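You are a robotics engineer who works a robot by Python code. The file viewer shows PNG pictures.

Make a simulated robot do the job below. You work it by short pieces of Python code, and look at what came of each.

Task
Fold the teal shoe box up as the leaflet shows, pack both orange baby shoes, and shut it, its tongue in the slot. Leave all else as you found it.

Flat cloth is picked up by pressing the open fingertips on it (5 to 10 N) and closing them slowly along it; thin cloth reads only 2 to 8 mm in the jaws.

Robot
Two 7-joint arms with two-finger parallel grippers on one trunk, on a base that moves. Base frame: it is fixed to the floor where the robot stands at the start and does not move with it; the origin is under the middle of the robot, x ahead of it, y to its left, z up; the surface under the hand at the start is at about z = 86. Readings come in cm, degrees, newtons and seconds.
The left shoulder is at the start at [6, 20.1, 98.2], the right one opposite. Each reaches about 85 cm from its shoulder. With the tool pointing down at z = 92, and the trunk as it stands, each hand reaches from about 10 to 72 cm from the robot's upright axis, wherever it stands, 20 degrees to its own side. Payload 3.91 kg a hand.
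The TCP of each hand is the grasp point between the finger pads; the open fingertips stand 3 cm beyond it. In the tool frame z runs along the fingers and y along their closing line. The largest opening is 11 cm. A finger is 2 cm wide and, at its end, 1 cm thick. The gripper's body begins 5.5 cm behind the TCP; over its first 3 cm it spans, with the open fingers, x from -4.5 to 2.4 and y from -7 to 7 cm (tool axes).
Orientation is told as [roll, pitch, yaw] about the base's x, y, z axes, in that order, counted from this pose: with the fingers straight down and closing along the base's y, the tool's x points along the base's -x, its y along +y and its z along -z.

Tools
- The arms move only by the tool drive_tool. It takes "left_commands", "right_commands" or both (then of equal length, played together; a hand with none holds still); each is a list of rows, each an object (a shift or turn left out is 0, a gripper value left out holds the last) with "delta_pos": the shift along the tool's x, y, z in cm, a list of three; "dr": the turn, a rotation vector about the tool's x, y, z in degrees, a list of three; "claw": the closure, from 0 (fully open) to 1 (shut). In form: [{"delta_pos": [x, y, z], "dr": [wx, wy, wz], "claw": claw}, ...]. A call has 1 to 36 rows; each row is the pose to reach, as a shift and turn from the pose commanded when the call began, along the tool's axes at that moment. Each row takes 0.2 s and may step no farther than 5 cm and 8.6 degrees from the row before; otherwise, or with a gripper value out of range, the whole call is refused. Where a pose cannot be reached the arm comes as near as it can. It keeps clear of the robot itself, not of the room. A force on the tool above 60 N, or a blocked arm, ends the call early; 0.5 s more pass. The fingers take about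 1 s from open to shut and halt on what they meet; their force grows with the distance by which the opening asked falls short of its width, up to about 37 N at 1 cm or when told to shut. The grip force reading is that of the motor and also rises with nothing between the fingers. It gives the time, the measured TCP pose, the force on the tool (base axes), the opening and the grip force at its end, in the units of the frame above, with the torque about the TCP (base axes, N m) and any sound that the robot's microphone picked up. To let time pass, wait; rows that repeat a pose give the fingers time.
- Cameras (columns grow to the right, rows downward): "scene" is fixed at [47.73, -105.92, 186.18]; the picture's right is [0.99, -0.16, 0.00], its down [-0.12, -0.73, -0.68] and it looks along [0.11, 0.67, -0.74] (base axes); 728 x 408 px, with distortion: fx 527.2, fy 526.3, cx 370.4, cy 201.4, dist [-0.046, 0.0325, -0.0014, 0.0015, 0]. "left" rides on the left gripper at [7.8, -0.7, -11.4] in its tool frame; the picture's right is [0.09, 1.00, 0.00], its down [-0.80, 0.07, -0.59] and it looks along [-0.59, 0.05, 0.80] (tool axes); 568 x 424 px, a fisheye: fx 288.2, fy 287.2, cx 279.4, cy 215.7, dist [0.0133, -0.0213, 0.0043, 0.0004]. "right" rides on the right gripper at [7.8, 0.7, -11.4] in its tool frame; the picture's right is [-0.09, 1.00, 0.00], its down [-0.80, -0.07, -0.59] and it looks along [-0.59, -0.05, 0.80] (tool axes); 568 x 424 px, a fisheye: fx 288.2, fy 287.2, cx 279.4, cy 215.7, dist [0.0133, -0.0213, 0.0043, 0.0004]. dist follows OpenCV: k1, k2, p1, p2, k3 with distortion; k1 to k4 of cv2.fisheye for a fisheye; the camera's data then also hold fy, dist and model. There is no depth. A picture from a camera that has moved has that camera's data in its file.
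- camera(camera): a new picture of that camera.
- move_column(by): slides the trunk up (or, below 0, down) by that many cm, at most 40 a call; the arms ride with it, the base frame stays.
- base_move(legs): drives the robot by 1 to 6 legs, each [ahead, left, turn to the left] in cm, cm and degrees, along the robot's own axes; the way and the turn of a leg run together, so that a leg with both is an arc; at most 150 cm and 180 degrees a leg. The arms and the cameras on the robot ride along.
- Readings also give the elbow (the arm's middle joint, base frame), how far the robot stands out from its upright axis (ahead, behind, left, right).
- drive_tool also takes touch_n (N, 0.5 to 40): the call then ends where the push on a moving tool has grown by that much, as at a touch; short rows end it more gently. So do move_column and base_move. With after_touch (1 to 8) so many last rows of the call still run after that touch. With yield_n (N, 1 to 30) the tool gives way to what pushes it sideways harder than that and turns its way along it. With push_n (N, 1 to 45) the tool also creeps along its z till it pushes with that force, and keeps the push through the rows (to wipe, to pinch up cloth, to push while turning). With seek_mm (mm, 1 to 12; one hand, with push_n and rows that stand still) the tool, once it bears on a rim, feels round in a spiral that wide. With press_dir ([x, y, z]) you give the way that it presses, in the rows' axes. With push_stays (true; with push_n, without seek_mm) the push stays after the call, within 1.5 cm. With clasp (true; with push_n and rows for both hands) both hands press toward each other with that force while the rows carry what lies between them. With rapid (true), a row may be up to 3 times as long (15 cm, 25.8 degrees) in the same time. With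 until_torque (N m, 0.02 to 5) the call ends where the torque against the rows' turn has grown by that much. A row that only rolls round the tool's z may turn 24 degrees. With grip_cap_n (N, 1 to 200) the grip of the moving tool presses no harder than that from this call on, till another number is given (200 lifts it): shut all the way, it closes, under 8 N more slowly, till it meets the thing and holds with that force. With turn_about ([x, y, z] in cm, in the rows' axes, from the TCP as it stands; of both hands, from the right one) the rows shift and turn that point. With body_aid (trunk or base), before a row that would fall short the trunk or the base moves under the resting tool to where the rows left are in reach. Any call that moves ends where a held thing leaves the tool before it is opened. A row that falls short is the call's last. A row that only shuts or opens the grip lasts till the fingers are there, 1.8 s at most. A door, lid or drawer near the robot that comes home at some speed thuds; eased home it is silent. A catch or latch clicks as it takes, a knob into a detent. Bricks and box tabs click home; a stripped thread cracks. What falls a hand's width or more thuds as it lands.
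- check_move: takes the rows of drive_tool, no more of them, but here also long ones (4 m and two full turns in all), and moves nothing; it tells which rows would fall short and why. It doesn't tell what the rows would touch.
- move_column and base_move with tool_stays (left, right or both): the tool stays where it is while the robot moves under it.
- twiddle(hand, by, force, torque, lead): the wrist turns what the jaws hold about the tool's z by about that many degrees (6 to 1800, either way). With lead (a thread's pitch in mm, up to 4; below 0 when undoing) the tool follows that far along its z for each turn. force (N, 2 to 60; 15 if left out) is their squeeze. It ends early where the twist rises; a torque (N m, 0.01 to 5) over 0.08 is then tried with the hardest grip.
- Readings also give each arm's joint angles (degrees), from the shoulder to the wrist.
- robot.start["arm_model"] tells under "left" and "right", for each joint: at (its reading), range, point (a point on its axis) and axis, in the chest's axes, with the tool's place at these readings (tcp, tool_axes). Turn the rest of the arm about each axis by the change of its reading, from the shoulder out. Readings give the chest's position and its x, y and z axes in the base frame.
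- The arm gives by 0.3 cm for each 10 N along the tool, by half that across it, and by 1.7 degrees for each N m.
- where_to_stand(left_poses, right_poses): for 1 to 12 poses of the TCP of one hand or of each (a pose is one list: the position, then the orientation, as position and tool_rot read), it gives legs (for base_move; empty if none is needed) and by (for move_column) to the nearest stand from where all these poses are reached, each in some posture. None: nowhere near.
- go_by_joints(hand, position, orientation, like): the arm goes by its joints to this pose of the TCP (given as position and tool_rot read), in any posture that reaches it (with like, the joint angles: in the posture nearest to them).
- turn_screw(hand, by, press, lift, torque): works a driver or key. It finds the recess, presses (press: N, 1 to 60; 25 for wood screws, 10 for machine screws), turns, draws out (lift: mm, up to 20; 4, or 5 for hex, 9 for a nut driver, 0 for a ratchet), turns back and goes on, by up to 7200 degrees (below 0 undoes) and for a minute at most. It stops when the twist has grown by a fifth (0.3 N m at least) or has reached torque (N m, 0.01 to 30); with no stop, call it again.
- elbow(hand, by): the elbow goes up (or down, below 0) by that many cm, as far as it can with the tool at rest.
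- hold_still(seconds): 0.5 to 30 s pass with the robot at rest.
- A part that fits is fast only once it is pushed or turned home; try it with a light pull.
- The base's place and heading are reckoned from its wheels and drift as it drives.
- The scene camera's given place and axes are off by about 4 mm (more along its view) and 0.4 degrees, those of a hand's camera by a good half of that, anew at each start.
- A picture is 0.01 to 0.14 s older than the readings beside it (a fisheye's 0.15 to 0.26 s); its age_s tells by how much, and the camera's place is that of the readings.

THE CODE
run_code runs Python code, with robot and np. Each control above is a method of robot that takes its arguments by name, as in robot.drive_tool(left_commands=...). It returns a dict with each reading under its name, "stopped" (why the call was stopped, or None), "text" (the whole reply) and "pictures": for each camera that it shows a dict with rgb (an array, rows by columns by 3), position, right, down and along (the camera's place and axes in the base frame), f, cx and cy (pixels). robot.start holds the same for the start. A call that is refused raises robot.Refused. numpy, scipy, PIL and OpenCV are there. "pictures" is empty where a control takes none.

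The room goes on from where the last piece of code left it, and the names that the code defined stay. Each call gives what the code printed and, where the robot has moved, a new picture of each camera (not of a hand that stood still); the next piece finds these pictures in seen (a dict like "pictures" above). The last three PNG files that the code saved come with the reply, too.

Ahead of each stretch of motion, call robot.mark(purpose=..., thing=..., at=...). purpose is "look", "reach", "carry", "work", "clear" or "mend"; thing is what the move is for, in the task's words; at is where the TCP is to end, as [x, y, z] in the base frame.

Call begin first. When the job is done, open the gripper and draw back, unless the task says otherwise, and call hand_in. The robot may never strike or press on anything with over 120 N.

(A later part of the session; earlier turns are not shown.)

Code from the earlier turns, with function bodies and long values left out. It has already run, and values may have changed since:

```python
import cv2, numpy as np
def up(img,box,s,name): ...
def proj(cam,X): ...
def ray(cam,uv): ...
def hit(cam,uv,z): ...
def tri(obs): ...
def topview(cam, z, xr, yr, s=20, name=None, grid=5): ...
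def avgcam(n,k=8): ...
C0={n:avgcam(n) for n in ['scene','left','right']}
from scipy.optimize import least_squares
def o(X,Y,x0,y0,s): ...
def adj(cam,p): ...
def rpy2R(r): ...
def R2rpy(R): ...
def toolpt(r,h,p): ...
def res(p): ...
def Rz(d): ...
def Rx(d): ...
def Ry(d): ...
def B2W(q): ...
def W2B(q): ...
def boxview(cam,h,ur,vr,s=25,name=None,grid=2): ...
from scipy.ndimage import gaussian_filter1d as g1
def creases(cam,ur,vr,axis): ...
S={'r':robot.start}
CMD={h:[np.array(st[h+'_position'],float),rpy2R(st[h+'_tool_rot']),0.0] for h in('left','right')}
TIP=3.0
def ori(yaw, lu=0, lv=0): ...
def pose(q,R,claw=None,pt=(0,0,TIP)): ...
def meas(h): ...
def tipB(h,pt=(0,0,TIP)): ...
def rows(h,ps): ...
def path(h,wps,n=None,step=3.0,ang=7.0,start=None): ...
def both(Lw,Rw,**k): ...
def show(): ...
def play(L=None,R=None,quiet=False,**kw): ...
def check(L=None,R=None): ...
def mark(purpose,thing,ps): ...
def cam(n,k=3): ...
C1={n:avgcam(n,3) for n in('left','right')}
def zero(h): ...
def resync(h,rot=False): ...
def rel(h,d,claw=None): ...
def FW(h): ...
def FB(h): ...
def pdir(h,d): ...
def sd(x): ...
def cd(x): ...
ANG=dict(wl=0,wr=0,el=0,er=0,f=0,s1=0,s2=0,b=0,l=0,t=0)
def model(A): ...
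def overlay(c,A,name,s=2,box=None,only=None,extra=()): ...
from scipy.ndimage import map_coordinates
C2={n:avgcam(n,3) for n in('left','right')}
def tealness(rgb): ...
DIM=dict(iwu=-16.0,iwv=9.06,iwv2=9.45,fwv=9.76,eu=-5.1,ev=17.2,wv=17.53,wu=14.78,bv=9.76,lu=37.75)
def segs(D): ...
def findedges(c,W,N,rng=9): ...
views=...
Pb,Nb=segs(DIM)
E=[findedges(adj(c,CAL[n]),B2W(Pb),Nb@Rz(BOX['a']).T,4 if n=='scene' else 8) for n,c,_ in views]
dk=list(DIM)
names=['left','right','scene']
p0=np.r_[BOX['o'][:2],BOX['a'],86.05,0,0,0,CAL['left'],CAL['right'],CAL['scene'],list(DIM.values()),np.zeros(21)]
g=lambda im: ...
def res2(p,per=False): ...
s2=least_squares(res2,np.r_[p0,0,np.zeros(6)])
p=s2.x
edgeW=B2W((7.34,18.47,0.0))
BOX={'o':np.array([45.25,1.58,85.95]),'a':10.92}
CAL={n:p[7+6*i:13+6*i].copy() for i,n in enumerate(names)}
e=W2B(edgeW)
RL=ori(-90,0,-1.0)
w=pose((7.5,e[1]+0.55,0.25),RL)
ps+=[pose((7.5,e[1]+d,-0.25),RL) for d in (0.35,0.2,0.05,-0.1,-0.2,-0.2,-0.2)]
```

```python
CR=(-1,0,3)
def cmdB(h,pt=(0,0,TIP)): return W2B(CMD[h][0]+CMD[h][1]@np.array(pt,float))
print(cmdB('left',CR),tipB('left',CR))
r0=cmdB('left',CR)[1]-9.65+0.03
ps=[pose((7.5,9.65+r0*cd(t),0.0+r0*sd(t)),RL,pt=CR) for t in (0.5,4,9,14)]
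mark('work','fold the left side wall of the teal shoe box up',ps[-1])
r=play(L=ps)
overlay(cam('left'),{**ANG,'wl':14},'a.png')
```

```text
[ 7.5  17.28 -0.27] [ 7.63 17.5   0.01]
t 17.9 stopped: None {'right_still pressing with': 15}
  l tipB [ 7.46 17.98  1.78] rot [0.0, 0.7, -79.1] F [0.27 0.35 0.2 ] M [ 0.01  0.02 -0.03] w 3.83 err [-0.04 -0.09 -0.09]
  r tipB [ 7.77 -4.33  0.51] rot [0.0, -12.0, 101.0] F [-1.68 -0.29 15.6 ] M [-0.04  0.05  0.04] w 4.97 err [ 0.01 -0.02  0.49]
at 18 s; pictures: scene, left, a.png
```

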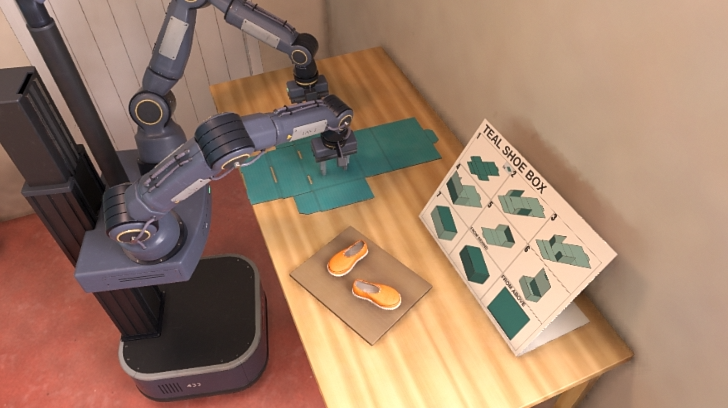

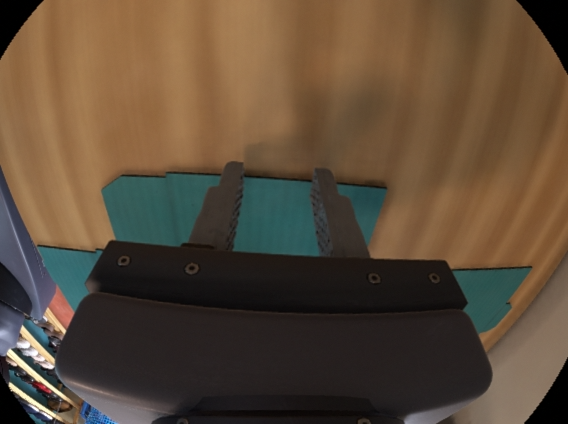

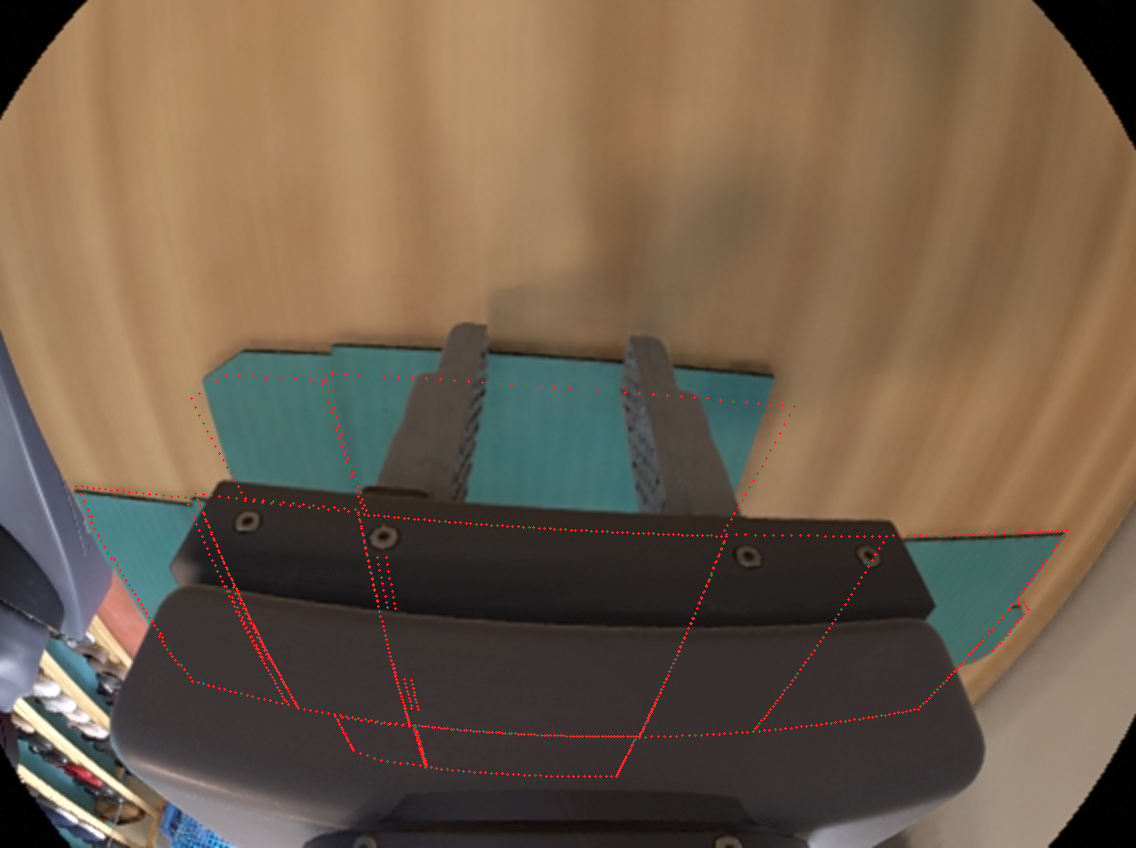

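```python
cR=adj(C0['right'],CAL['right']); cS=adj(C0['scene'],CAL['scene'])
boxview(cR,0,(-24,-8),(-24,24),22,'a.png',grid=2)
topview(cS,0,(-100,60),(-80,90),6,'b.png',grid=20)
for c in (cR,cS):
  pts=[]
  for v in (-24,-20,-16,-12,12,16,20,24):
    im=boxview(c,0,(-21,-12),(v-.5,v+.5),50,grid=0).astype(float).mean(0)
    f=g1((im[:,1]-im[:,2])/im[:,0],2); k=np.argmax(np.gradient(f)); pts.append((v,-21+k/50))
  pts=np.array(pts); print(pts.T,np.polyfit(pts[:,0],pts[:,1],1)*[57.3,1])
```

```text
code17:9: RuntimeWarning: invalid value encountered in divide
  f=g1((im[:,1]-im[:,2])/im[:,0],2); k=np.argmax(np.gradient(f)); pts.append((v,-21+k/50))
code17:9: RuntimeWarning: divide by zero encountered in divide
  f=g1((im[:,1]-im[:,2])/im[:,0],2); k=np.argmax(np.gradient(f)); pts.append((v,-21+k/50))
[[-24.   -20.   -16.   -12.    12.    16.    20.    24.  ]
 [-15.14 -15.3  -15.52 -15.76 -21.   -21.   -21.   -21.  ]] [ -8.44 -18.21]
[[-24.   -20.   -16.   -12.    12.    16.    20.    24.  ]
 [-15.44 -15.6  -15.82 -16.06 -17.28 -17.26 -17.64 -17.82]] [ -2.82 -16.61]
at 18 s; pictures: a.png, b.png
```

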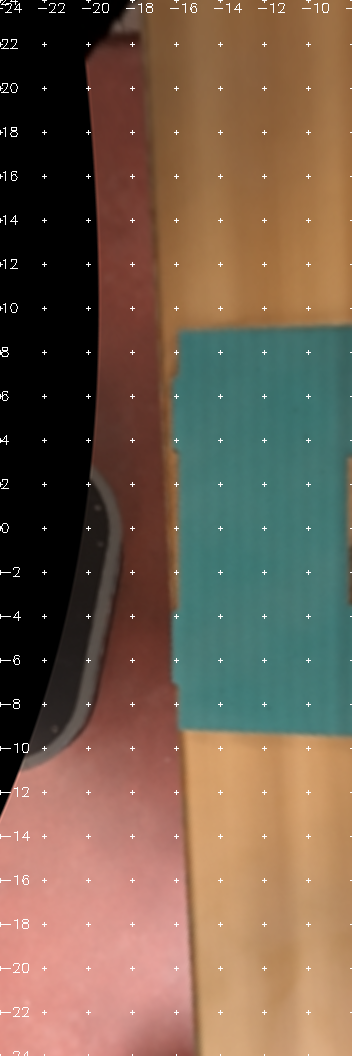

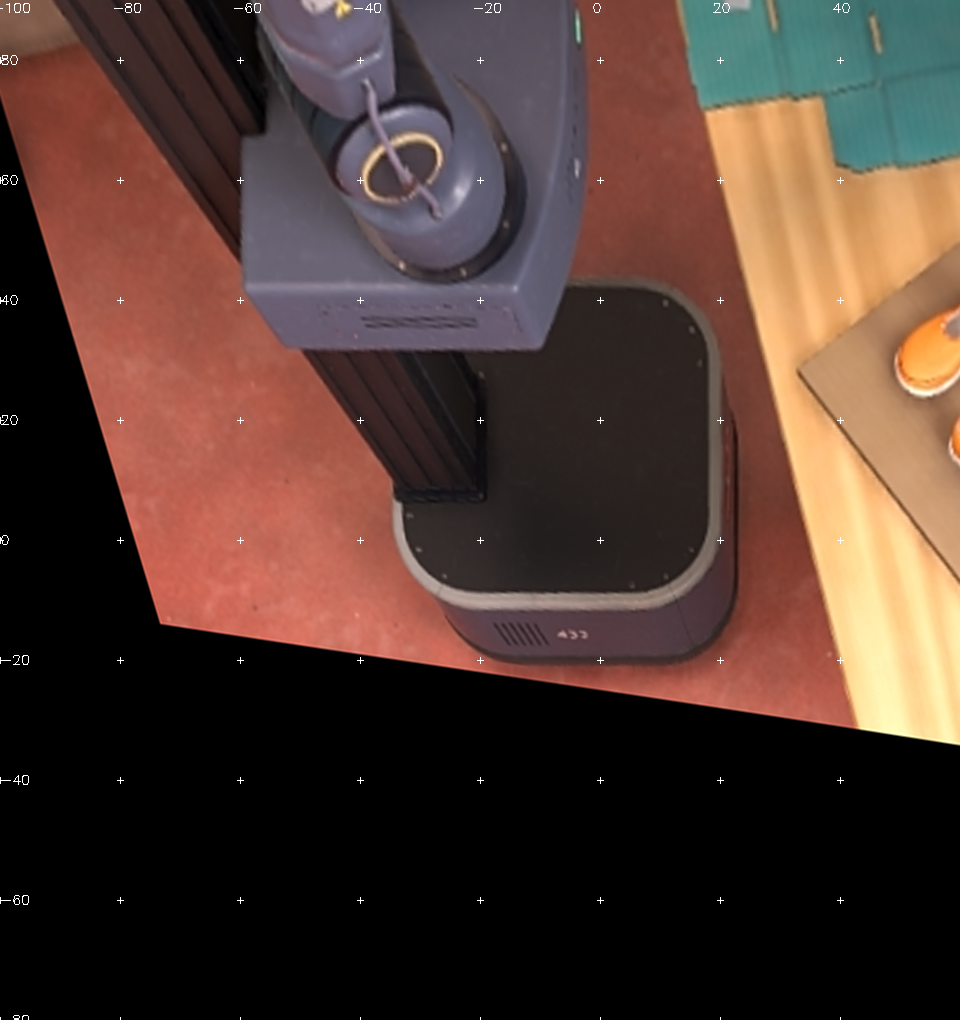

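```python
TABLE={'p':B2W((-16.4,0,0)),'a':BOX['a']+2.9}
ps=[pose((8,15.5,0.9),ori(-90)),pose((8,14.5,0.3),ori(-90)),pose((8,14.4,0.0),ori(-90)),pose((8,14.4,-0.12),ori(-90)),pose((8,14.4,-0.12),ori(-90))]
mark('reach','teal shoe box',ps[-1]); r=play(L=ps)
xy0=np.array(S['r']['robot x, y, heading'],float)
robot.mark(purpose='carry',thing='slide the teal shoe box out over the table edge',at=[float(x) for x in meas('right')[0]+[-20.5,2.2,0]])
r=robot.base_move(legs=[[-20.5,0,2.9]]); S['r']=r; print(r['text'])
def rode(xy0,box=False,hands=('left','right')):
    xy1=np.array(S['r']['robot x, y, heading'],float); Q=Rz(xy1[2]-xy0[2]); f=lambda p:Q@(p-np.r_[xy0[:2],0])+np.r_[xy1[:2],0]
    for h in hands: CMD[h][0]=f(CMD[h][0]); CMD[h][1]=Q@CMD[h][1]
    if box: BOX['o']=f(BOX['o']); BOX['a']+=xy1[2]-xy0[2]
rode(xy0,True); show(); print(BOX)
overlay(cam('left'),ANG,'a.png'); overlay(cam('right'),ANG,'b.png'); overlay(cam('scene'),ANG,'c.png',4,(130,70,430,270))
```

```text
t 18.9 stopped: None {'right_still pressing with': 15}
  l tipB [ 7.95 14.62  0.32] rot [-0.2, 0.2, -78.8] F [-2.58  4.57 10.4 ] M [ 0.11 -0.04  0.06] w 3.8 err [-0.04  0.21  0.44]
  r tipB [ 7.78 -4.33  0.51] rot [-0.1, -12.0, 101.0] F [-0.81 -1.57 13.8 ] M [-0.06  0.1   0.07] w 4.97 err [ 0.01 -0.02  0.49]
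time_s: 20.5
left_position: [29.16, 19.16, 89.24]
left_tool_rot: [0.0, 0.0, -76.1]
left_wrist_force: [-6.0, -0.1, 13.7]
left_moment: [0.03, 0.02, -0.03]
left_grip_width: 3.81
left_grip_force: 0.0
left_joint angles: [-1.6, 35.1, 10.3, 90.3, -29.1, 62.3, -53.4]
left_elbow: [3.58, 30.05, 124.32]
right_position: [33.51, 0.36, 89.47]
right_tool_rot: [-0.2, -11.7, 103.9]
right_wrist_force: [-1.4, -3.1, 16.2]
right_moment: [-0.19, 0.15, 0.07]
right_grip_width: 4.93
right_grip_force: 0.1
right_joint angles: [-7.0, 49.9, 21.5, 74.2, -25.7, 65.7, -66.3]
right_elbow: [12.95, -23.83, 119.56]
trunk travel left (down, up): [-42.6, 16.4]
robot x, y, heading: [-20.64, -0.53, 2.7]
stands out: [60.2, 28.7, 36.2, 32.4]
chest position: [-20.25, -0.49, 98.24]
chest axes: [[0.9986, 0.0521, -0.0005], [-0.0521, 0.9986, 0.0002], [0.0005, -0.0001, 1.0]]
  l tipB [ 8.47 14.45  0.29] rot [0.0, 0.0, -76.1] F [-5.85  1.32 13.7 ] M [ 0.03  0.01 -0.03] w 3.81 err [0.47 0.05 0.41]
  r tipB [ 8.28 -4.24  0.58] rot [-0.2, -11.7, 103.9] F [-2.09 -2.68 16.2 ] M [-0.15  0.19  0.07] w 4.93 err [0.51 0.09 0.57]
{'o': array([24.33,  3.12, 85.95]), 'a': np.float64(13.620000000000001)}
at 21 s; pictures: scene, right, left, a.png, b.png, c.png
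```

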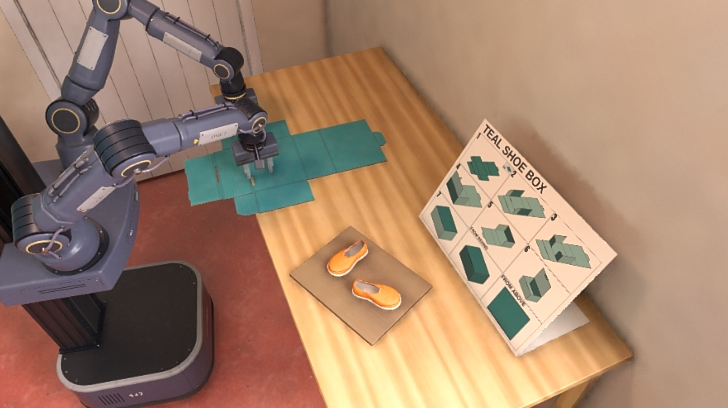

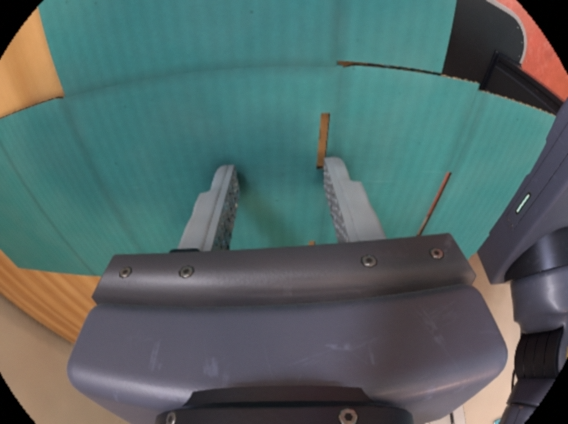

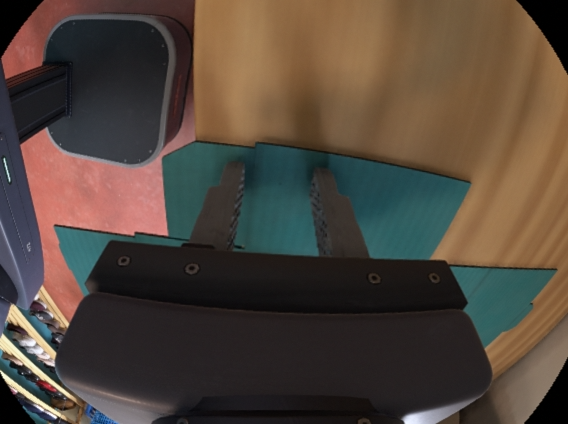

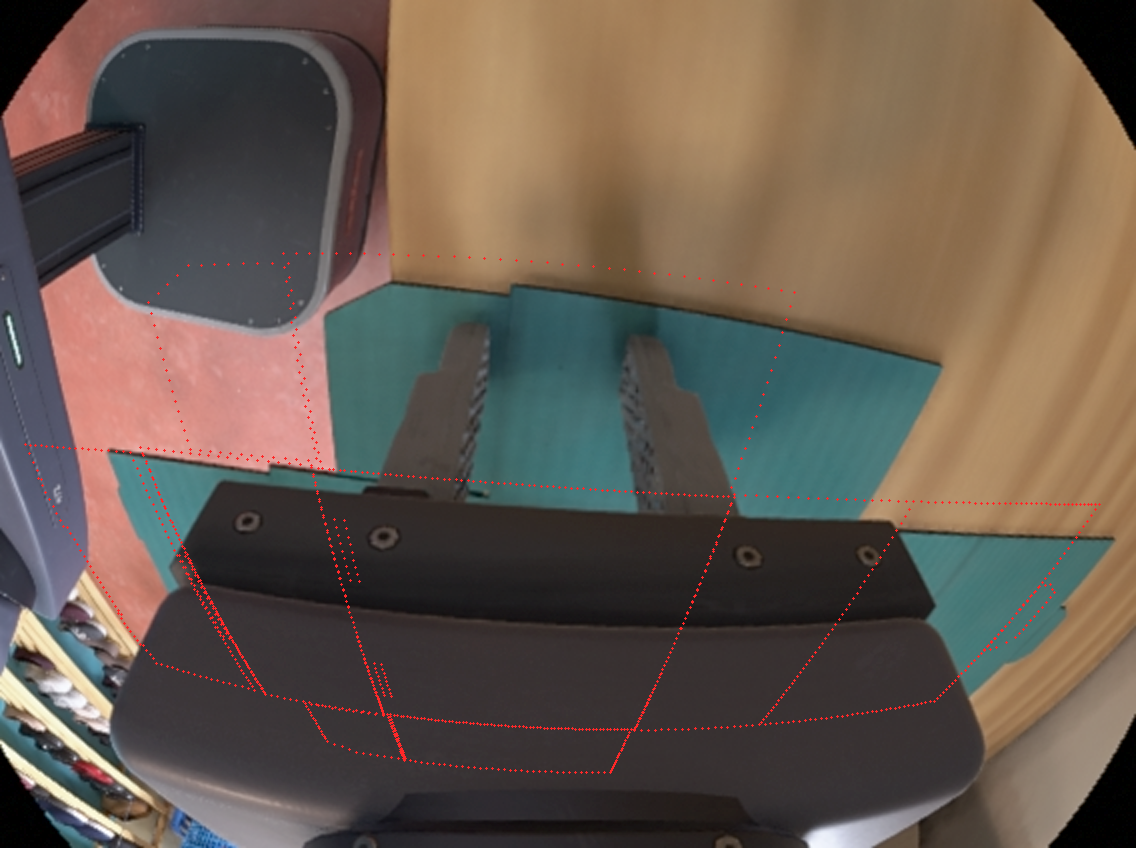

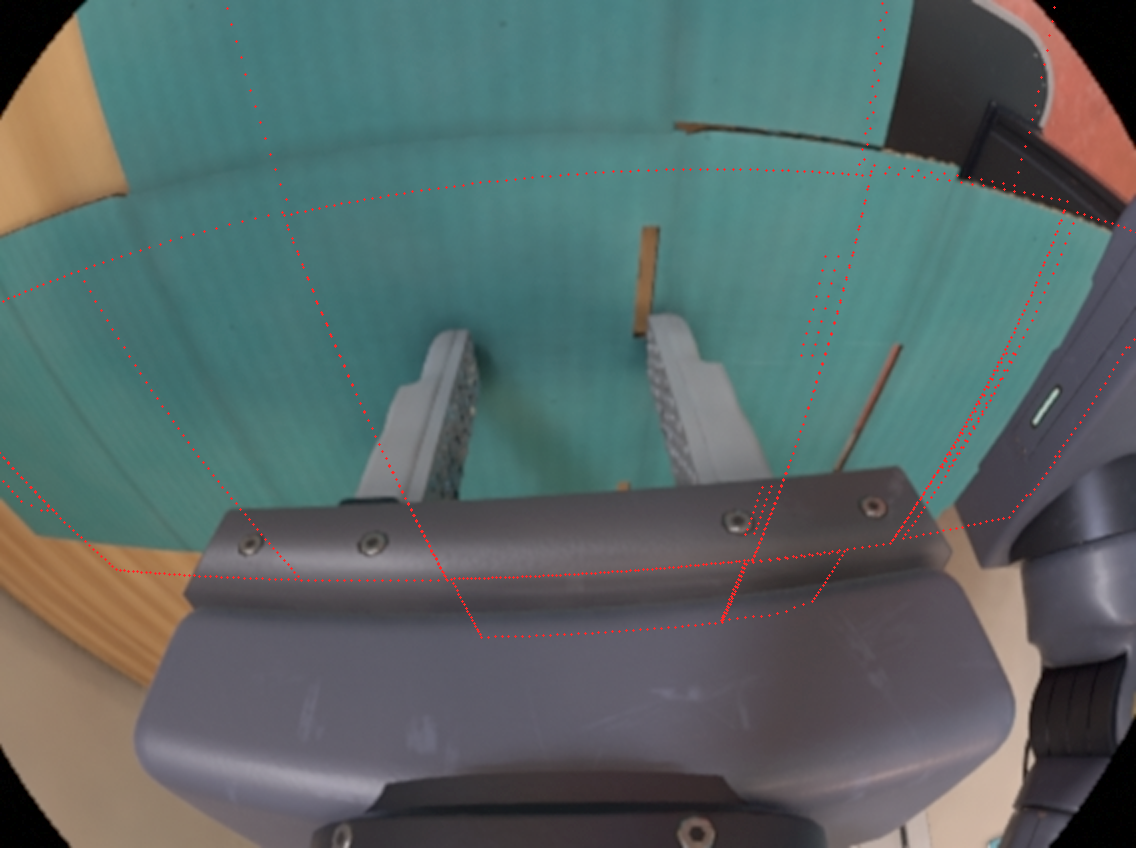

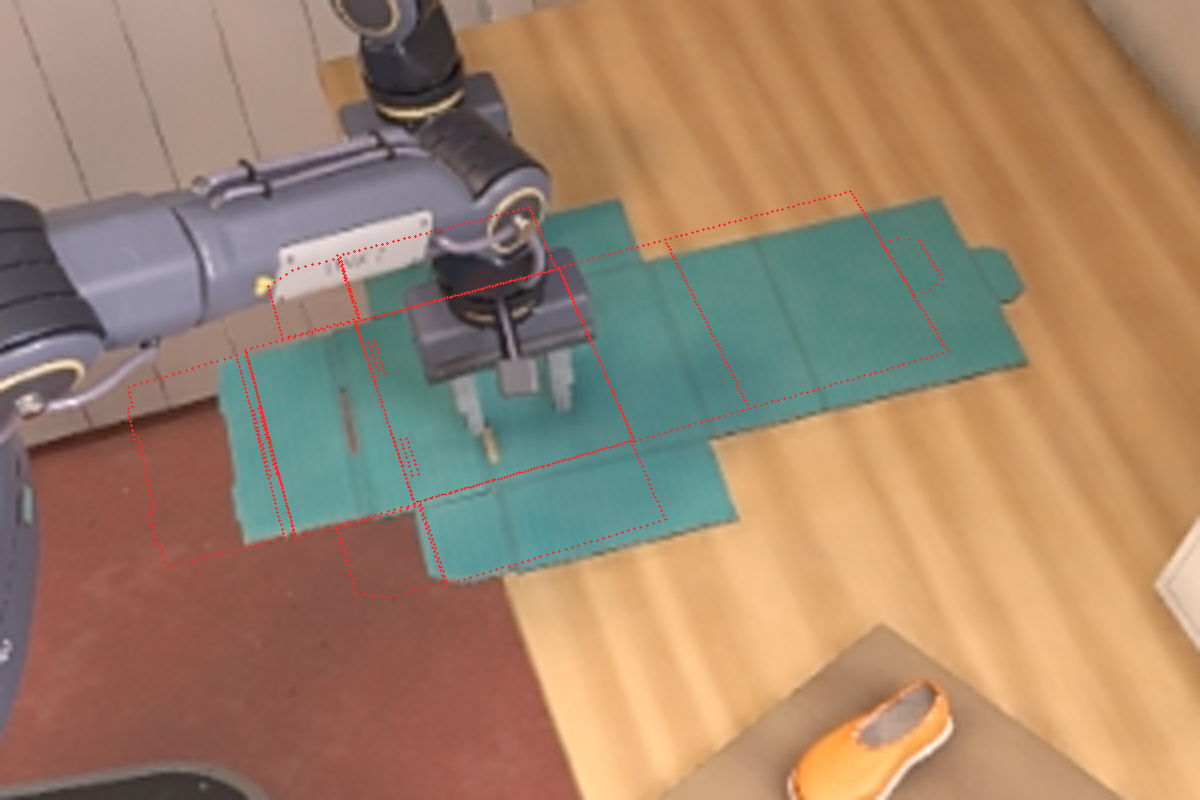

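```python
DIM=dict(iwu=-15.92,iwv=9.04,iwv2=9.29,fwv=9.75,eu=-5.08,ev=17.2,wv=17.5,wu=14.78,bv=9.75,lu=37.65)
def fitflat(cams,sel=None,rngs=(20,10,5),verbose=True):
    Pb,Nb=segs(DIM)
    if sel is not None: m=sel(Pb); Pb,Nb=Pb[m],Nb[m]
    q=np.r_[BOX['o'][:2],BOX['a']]
    for rng in rngs:
        f=lambda q:Pb@Rz(q[2]).T+[q[0],q[1],BOX['o'][2]+.15]
        E=[findedges(c,f(q),Nb@Rz(q[2]).T,rng if c['model']=='fisheye' else rng/2.5) for c in cams]
        def rr(q): 
            W=f(q); return np.concatenate([((proj(c,W[[k[0] for k in e]]-np.array([[0,0,.08*k[3]] for k in e]))-np.array([k[1] for k in e]))*np.array([k[2] for k in e])).sum(1) for c,e in zip(cams,E) if e])
        s=least_squares(rr,q,loss='soft_l1'); q=s.x
    if verbose: print(q,[len(e) for e in E],np.std(s.fun).round(2))
    return q
BOX['o']=B2W((5.9,-.8,0)); BOX['a']=10.5
cl,cr,cs=cam('left'),cam('right'),cam('scene')
qs=fitflat([cs]); BOX['o'][:2]=qs[:2]; BOX['a']=qs[2]
fitflat([cl]);fitflat([cr]); q=fitflat([cl,cr],lambda P:(P[:,0]>-5.3))
BOX['o'][:2]=q[:2]; BOX['a']=q[2]
print([W2B(TABLE['p']+Rz(TABLE['a'])@[0,t,0]) for t in (-14,4,22)]); show()
boxview(cl,0,(-10,20),(5,30),30,'a.png',grid=1)
```

```text
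[29.9   3.62  9.94] [114] 0.12
[29.75  3.77 10.18] [54] 0.55
[29.97  3.89  8.49] [17] 0.48
[29.68  3.77  9.89] [46, 18] 1.59
[array([ -0.47, -19.09,   0.  ]), array([-1.71, -1.13,  0.  ]), array([-2.94, 16.82,  0.  ])]
  l tipB [ 2.13 15.25  0.29] rot [0.0, 0.0, -76.1] F [-5.93  0.93 13.7 ] M [ 0.03  0.01 -0.03] w 3.81 err [0.47 0.08 0.41]
  r tipB [ 3.16 -3.41  0.58] rot [-0.2, -11.7, 103.9] F [-1.91 -2.81 16.2 ] M [-0.16  0.18  0.07] w 4.93 err [0.5  0.12 0.57]
at 21 s; pictures: a.png
```

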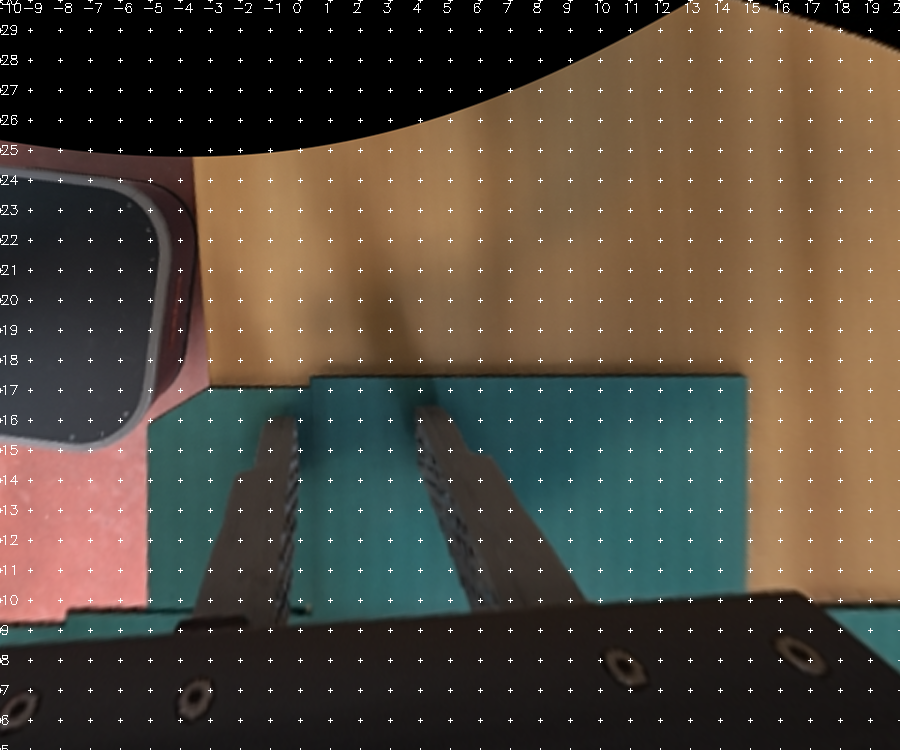

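```python
BOX['o'][:2]=[29.75,3.75]; BOX['a']=10.0
for h in CMD: resync(h)
RRh=ori(90,0,-12); RLh=ori(-90)
Lw=[pose((2.8,15.2,1.0),RLh),pose((7.8,14.5,1.0),RLh),pose((8.5,14.5,0.3),RLh)]
Rw=[pose((3.8,-3.5,1.3),RRh),pose((7.8,-4.5,1.3),RRh),pose((8.5,-4.5,0.55),RRh)]
Lp,Rp=both(Lw,Rw,step=1.3)
Lp+=[pose((8.5,14.5,-.05),RLh)]*2; Rp+=[pose((8.5,-4.5,0.12),RRh)]*2
mark('mend','teal shoe box',Rp[-1]); r=play(Lp,Rp)
nT=Rz(TABLE['a'])[:,0]
BOX['o']=BOX['o']-nT*((BOX['o']-TABLE['p'])@nT+3.2); BOX['a']=TABLE['a']
RRh=ori(90,0,-12); RLh=ori(-90)
Lp,Rp=both([pose((8.4,14.5,-.05),RLh)],[pose((8.4,-4.5,0.12),RRh)],step=0.7)
mark('carry','slide the teal shoe box out over the table edge',Rp[-1]); r=play(Lp,Rp)
cl,cr,cs=cam('left'),cam('right'),cam('scene')
print(BOX); fitflat([cs]); fitflat([cl])
overlay(cl,ANG,'a.png'); overlay(cs,ANG,'c.png',4,(130,70,430,270))
```

```text
t 22.4 stopped: None {}
  l tipB [ 8.33 14.56  0.42] rot [-0.4, 0.0, -79.4] F [-0.02 -0.71 -0.7 ] M [0.   0.   0.02] w 3.84 err [-0.14  0.06  0.47]
  r tipB [ 8.71 -4.75  0.54] rot [0.3, -11.7, 100.4] F [-0.18  0.13  0.5 ] M [ 0.03 -0.02 -0.01] w 5.01 err [ 0.23 -0.23  0.43]
t 24.6 stopped: None {}
  l tipB [ 8.2  14.64  0.42] rot [-0.1, 0.0, -76.1] F [-0.27  0.17  1.4 ] M [0.01 0.01 0.01] w 3.84 err [-0.2   0.14  0.47]
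  r tipB [ 8.49 -4.66  0.53] rot [0.0, -12.1, 104.0] F [-1.12  0.48  2.  ] M [-0.01 -0.01 -0.03] w 5.01 err [ 0.09 -0.16  0.41]
{'o': array([24.85,  2.54, 85.95]), 'a': 13.82}
[27.32  3.27 10.22] [107] 0.17
[27.14  3.33 10.46] [59] 0.8
at 25 s; pictures: scene, right, left, a.png, c.png
```

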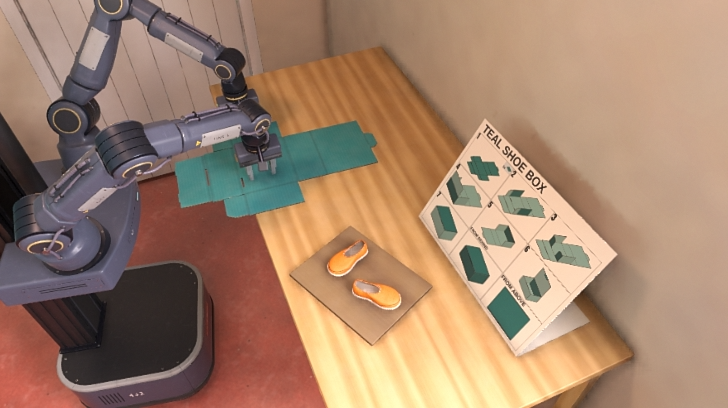

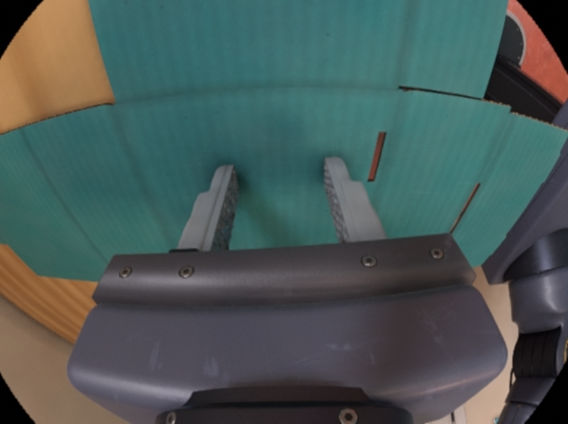

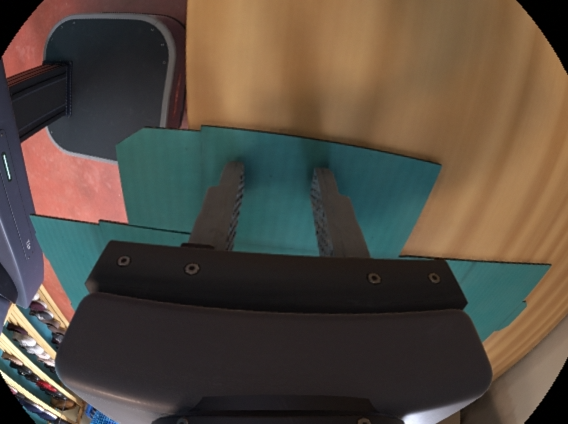

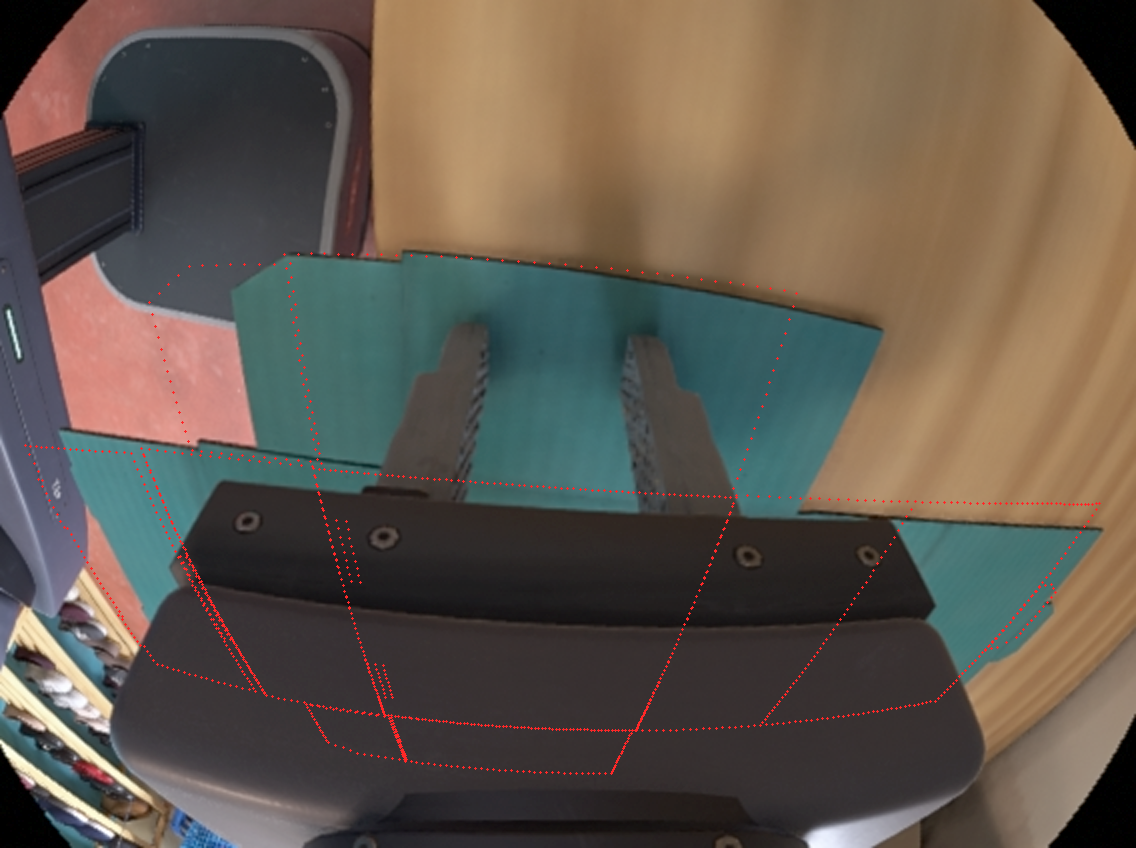

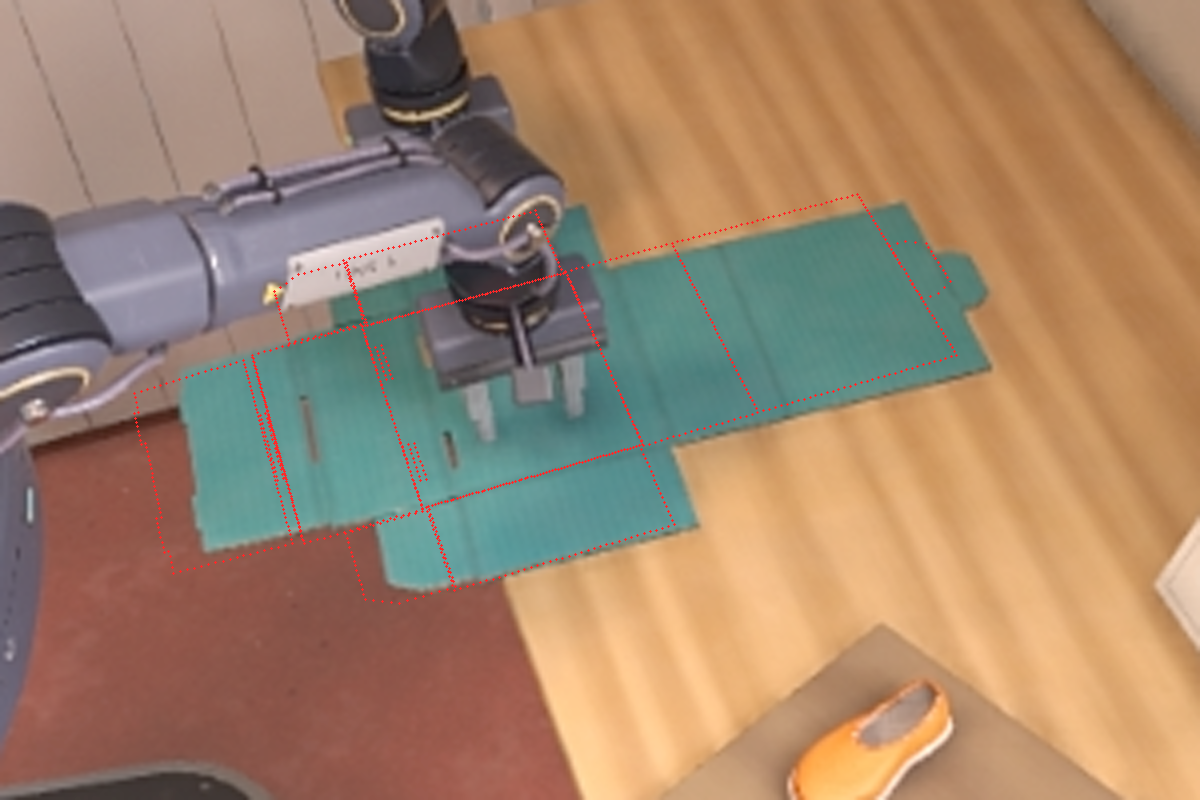

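```python
BOX['o'][:2]=[27.15,3.35]; BOX['a']=10.35
for h in CMD: resync(h,True)
def tedge(v): 
    a=W2B(TABLE['p']); return a[0]-(v-a[1])*np.tan(np.radians(TABLE['a']-BOX['a']))
print([tedge(v) for v in (-21,-17,0,17,21)])
def hold(h,n=15,k=3):
    mark('work','hold the teal shoe box down',CMD[h])
    return play(**{h[0].upper():[list(CMD[h])]*k},push_n=n,push_stays=True,press_dir=pdir(h,(0,0,-1)))
R35=ori(-90,0,35)
U=-2.6
ps=path('left',[pose((4,16.5,1.6),ori(-90,0,6),1,CR),pose((U+.6,18.6,2.2),ori(-90,0,30),1,CR),pose((U,18.4,1.0),R35,1,CR),pose((U,18.0,-0.6),R35,1,CR),pose((U,16.7,-1.1),R35,1,CR)],step=1.6,ang=6)
check(ps)
hold('right')
mark('reach','left side wall of the teal shoe box',ps[-1]); r=play(L=ps)
```

```text
[np.float64(2.0490213663027945), np.float64(1.8064730485259262), np.float64(0.7756426979742359), np.float64(-0.25518765257745457), np.float64(-0.49773597035432293)]
every row is in reach
t 25.4 stopped: None {'left_mean force': [0.18, 0.04, 0.06], 'right_mean force': [-2.1, 0.01, 10.56], 'right_still pressing with': 15}
  l tipB [ 4.87 14.72  0.4 ] rot [-0.2, 0.0, -76.1] F [0.18 0.01 0.06] M [-0.01  0.01 -0.02] w 3.84 err [-0.02 -0.01  0.02]
  r tipB [ 6.35 -4.51  0.5 ] rot [0.0, -12.2, 104.0] F [-2.06  0.39 10.56] M [-0.02  0.12  0.01] w 5.01 err [-0.06 -0.05  0.44]
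t 27.9 stopped: None {'right_still pressing with': 15}
  l tipB [-2.6  17.3  -1.62] rot [-0.1, -35.0, -79.5] F [0.04 0.2  0.6 ] M [-0.02  0.01 -0.01] w 0.01 err [ 0.   -0.22  0.06]
  r tipB [ 6.36 -4.52  0.5 ] rot [0.0, -12.1, 104.0] F [-2.41 -0.37 13.8 ] M [-0.04  0.14  0.06] w 5.01 err [-0.05 -0.05  0.44]
at 28 s; pictures: scene, left
```

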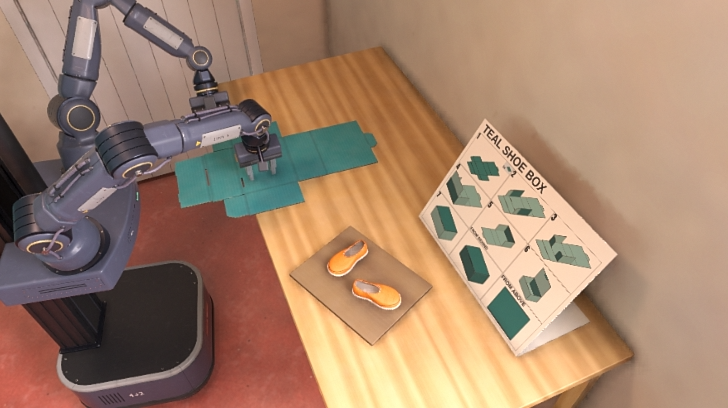

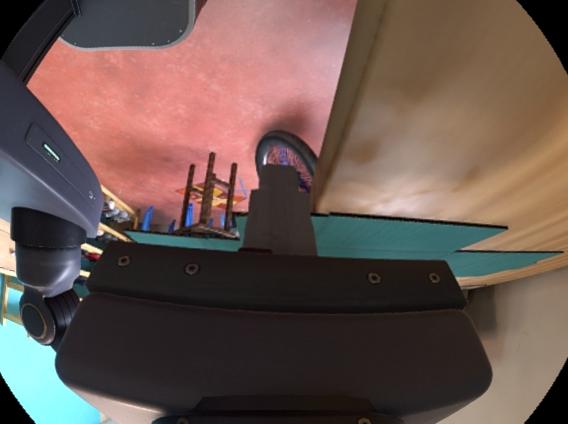

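```python
def side(s,u,r,ph,lean=35,yaw=None): return pose((u,s*(9.65+r*cd(ph)),0.1+r*sd(ph)),ori(-90*s if yaw is None else yaw,0,s*lean),1,CR)
ps=[side(1,*a) for a in [(-2.6,7.0,-5),(-2.6,6.85,2),(-2.6,6.7,10),(-2.4,6.5,19),(-2.0,6.35,28),(-1.6,6.2,37),(-1.3,6.1,46),(-1.1,6.0,55),(-1.0,6.0,64)]]
mark('work','fold the left side wall of the teal shoe box up',ps[-1]); r=play(L=ps)
overlay(cam('left'),{**ANG,'wl':64},'a.png')
```

```text
t 30.1 stopped: None {'right_still pressing with': 15}
  l tipB [-1.14 13.2   4.9 ] rot [-0.3, -34.7, -79.3] F [-2.17  2.02  0.4 ] M [0.   0.02 0.02] w 0.01 err [-0.13  0.09 -0.01]
  r tipB [ 6.6  -4.59  0.47] rot [-0.2, -11.7, 103.8] F [ 1.3 -4.  14.2] M [-0.2   0.15 -0.04] w 4.97 err [ 0.18 -0.1   0.42]
at 30 s; pictures: scene, left, a.png
```

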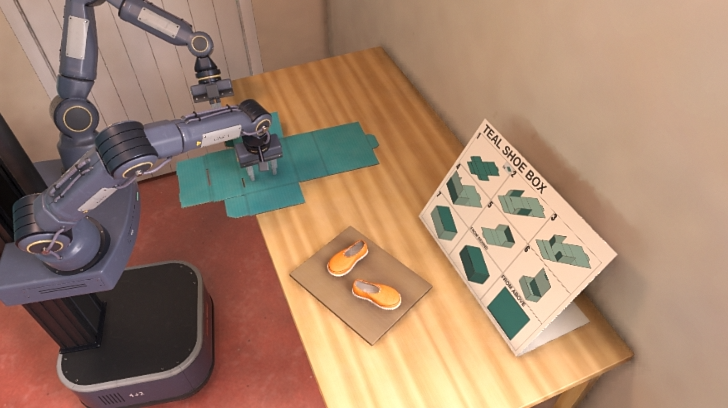

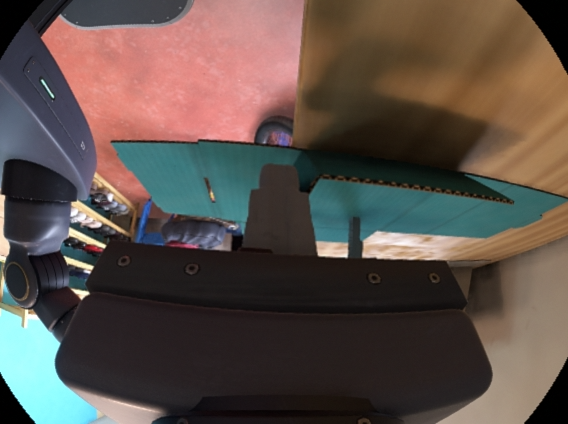

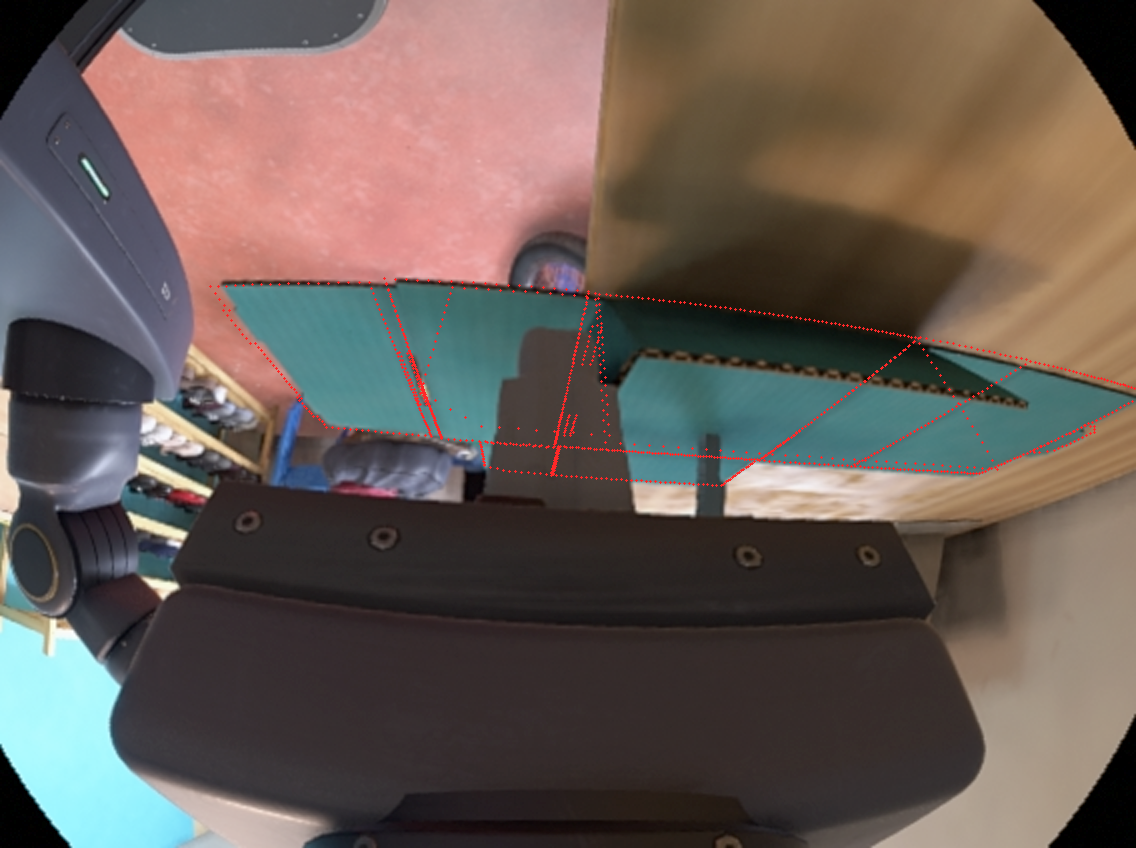

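```python
cl=cam('left')
for t in (40,45,50,55): print(t,proj(cl,B2W(model({**ANG,'wl':t})['walll'][2:])).ravel()*2)
ps=path('left',[side(1,-1.1,7.0,40),side(1,-0.8,8.7,24),side(1,3,8.8,17),side(1,6.5,8.6,14)],step=1.8)
mark('reach','left side wall of the teal shoe box',ps[-1]); r=play(L=ps)
cl=cam('left'); cs=cam('scene'); back=lambda P:(P[:,0]>15.2)|(P[:,0]<-5.5)|(P[:,1]<0)
q=fitflat([cs],back,(8,5)); SOFF=np.array([-.15,.08,.05]); q=q+SOFF; BOX['o'][:2]=q[:2]; BOX['a']=q[2]
for t in (10,15,20,25,30,35): print(t,proj(cl,B2W(model({**ANG,'wl':t})['walll'][2:])).ravel()*2)
overlay(cl,{**ANG,'wl':25,'el':40},'a.png',only=['walll','earl','front','back'])
```

```text
40 [1033.4   389.82  621.24  332.64]
45 [1027.69  408.51  617.96  358.99]
50 [1020.74  426.14  614.46  383.81]
55 [1012.71  442.47  610.82  406.64]
t 32.2 stopped: None {'right_still pressing with': 15}
  l tipB [ 6.44 18.71  1.49] rot [-0.2, -34.9, -79.3] F [ 0.21 -0.55 -0.4 ] M [ 0.01 -0.   -0.01] w 0.01 err [-0.06 -0.11 -0.11]
  r tipB [ 6.66 -4.64  0.55] rot [-0.2, -11.7, 103.8] F [ 2.72 -2.94 14.2 ] M [-0.16  0.09 -0.04] w 4.96 err [ 0.24 -0.15  0.5 ]
[27.64  3.23  9.14] [98] 0.17
10 [814.61 404.2  382.01 366.83]
15 [814.54 423.69 379.5  387.98]
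20 [813.44 443.45 377.57 409.59]
25 [811.33 463.11 376.25 431.23]
30 [808.25 482.33 375.56 452.48]
35 [804.29 500.78 375.49 472.93]
at 32 s; pictures: scene, left, a.png
```

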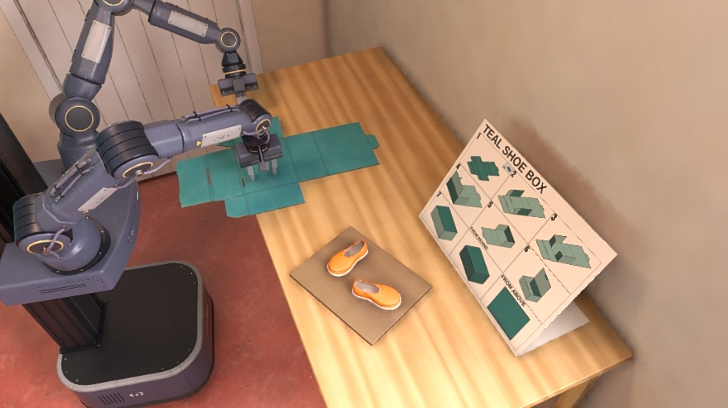

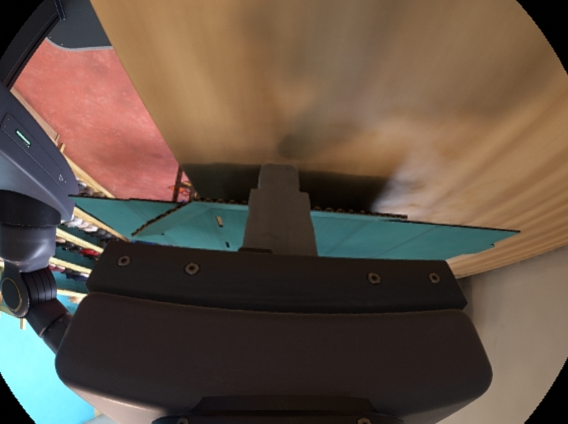

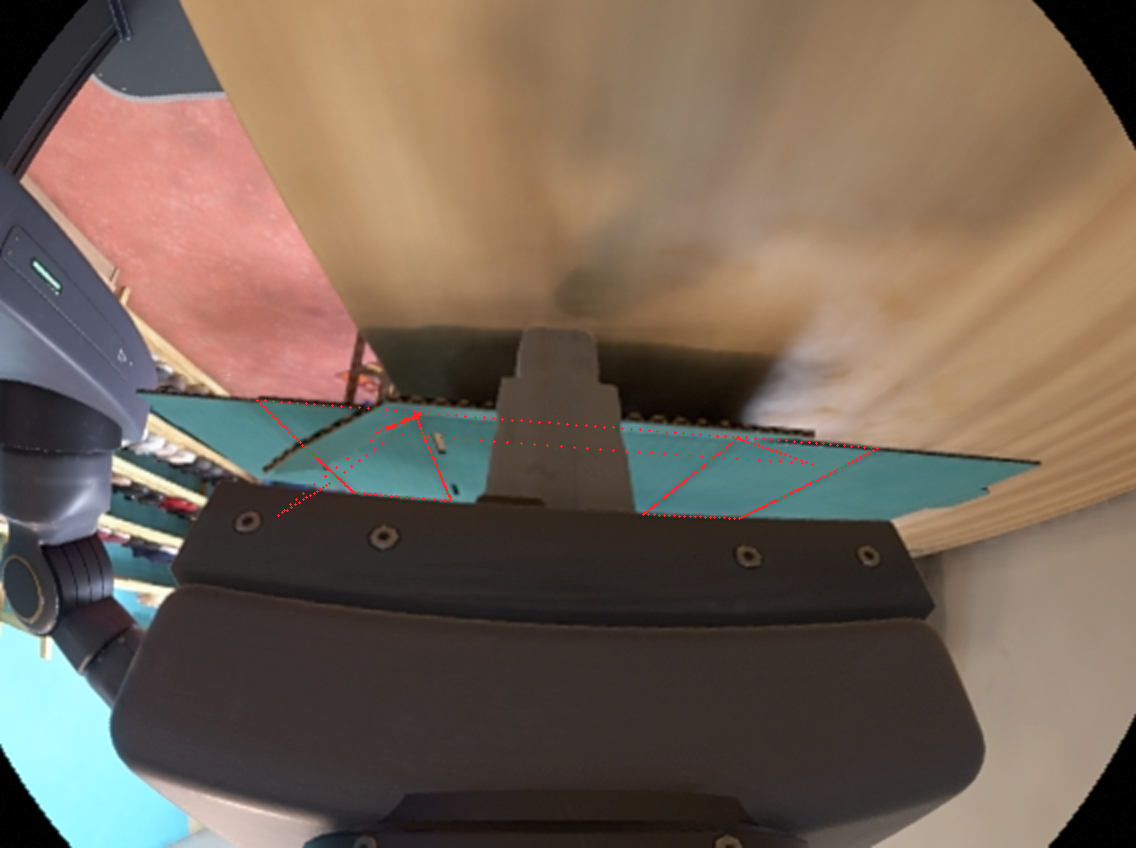

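```python
ps=[side(1,7,r_,ph) for r_,ph in [(8.0,12),(7.2,13),(6.7,19),(6.4,29),(6.2,41),(6,54),(6,67),(6,80),(6,92),(6,103),(6,112),(6,119),(6,121),(6,121)]]
mark('work','fold the left side wall of the teal shoe box up',ps[-1]); r=play(L=ps)
overlay(cam('left'),{**ANG,'wl':121,'el':20},'a.png',only=['walll','earl','front','back'])
overlay(cam('scene'),{**ANG,'wl':121,'el':20},'b.png',6,(160,90,340,230),only=['walll','earl','front','back'])
ps=[side(1,7,r_,ph) for r_,ph in [(6,110),(6,95),(6.2,80),(6.6,66),(7,56)]]
mark('clear','left side wall of the teal shoe box',ps[-1]); r=play(L=ps)
cl=cam('left')
for t in (60,70,80,90,100): print(t,proj(cl,B2W(model({**ANG,'wl':t})['walll'][2:])).ravel()*2)
overlay(cl,{**ANG,'wl':85,'el':30},'c.png',only=['walll','earl','front','back'])
```

```text
t 35.1 stopped: None {'right_still pressing with': 15}
  l tipB [7.06 7.35 4.8 ] rot [-0.2, -34.9, -80.4] F [-0.58  3.94  1.3 ] M [-0.01  0.   -0.04] w 0.01 err [ 0.06 -0.03  0.13]
  r tipB [ 6.41 -4.41  0.56] rot [-0.2, -11.7, 103.9] F [ 1.39 -2.66 14.7 ] M [-0.17  0.13 -0.05] w 4.96 err [ 0.22 -0.14  0.51]
t 36.6 stopped: None {'right_still pressing with': 15}
  l tipB [ 7.01 14.44  5.43] rot [-0.2, -35.0, -80.3] F [ 0.15  0.28 -0.5 ] M [ 0.02 -0.    0.03] w 0.01 err [0.01 0.06 0.1 ]
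  r tipB [ 6.41 -4.41  0.55] rot [-0.2, -11.7, 103.9] F [ 1.59 -2.69 14.5 ] M [-0.11  0.1   0.  ] w 4.96 err [ 0.22 -0.14  0.5 ]
60 [799.94 437.79 325.33 403.68]
70 [784.44 466.06 333.67 435.2 ]
80 [768.75 485.91 343.22 457.7 ]
90 [753.79 497.67 353.15 471.58]
100 [740.15 502.17 362.87 477.74]
at 37 s; pictures: scene, left, a.png, b.png, c.png
```

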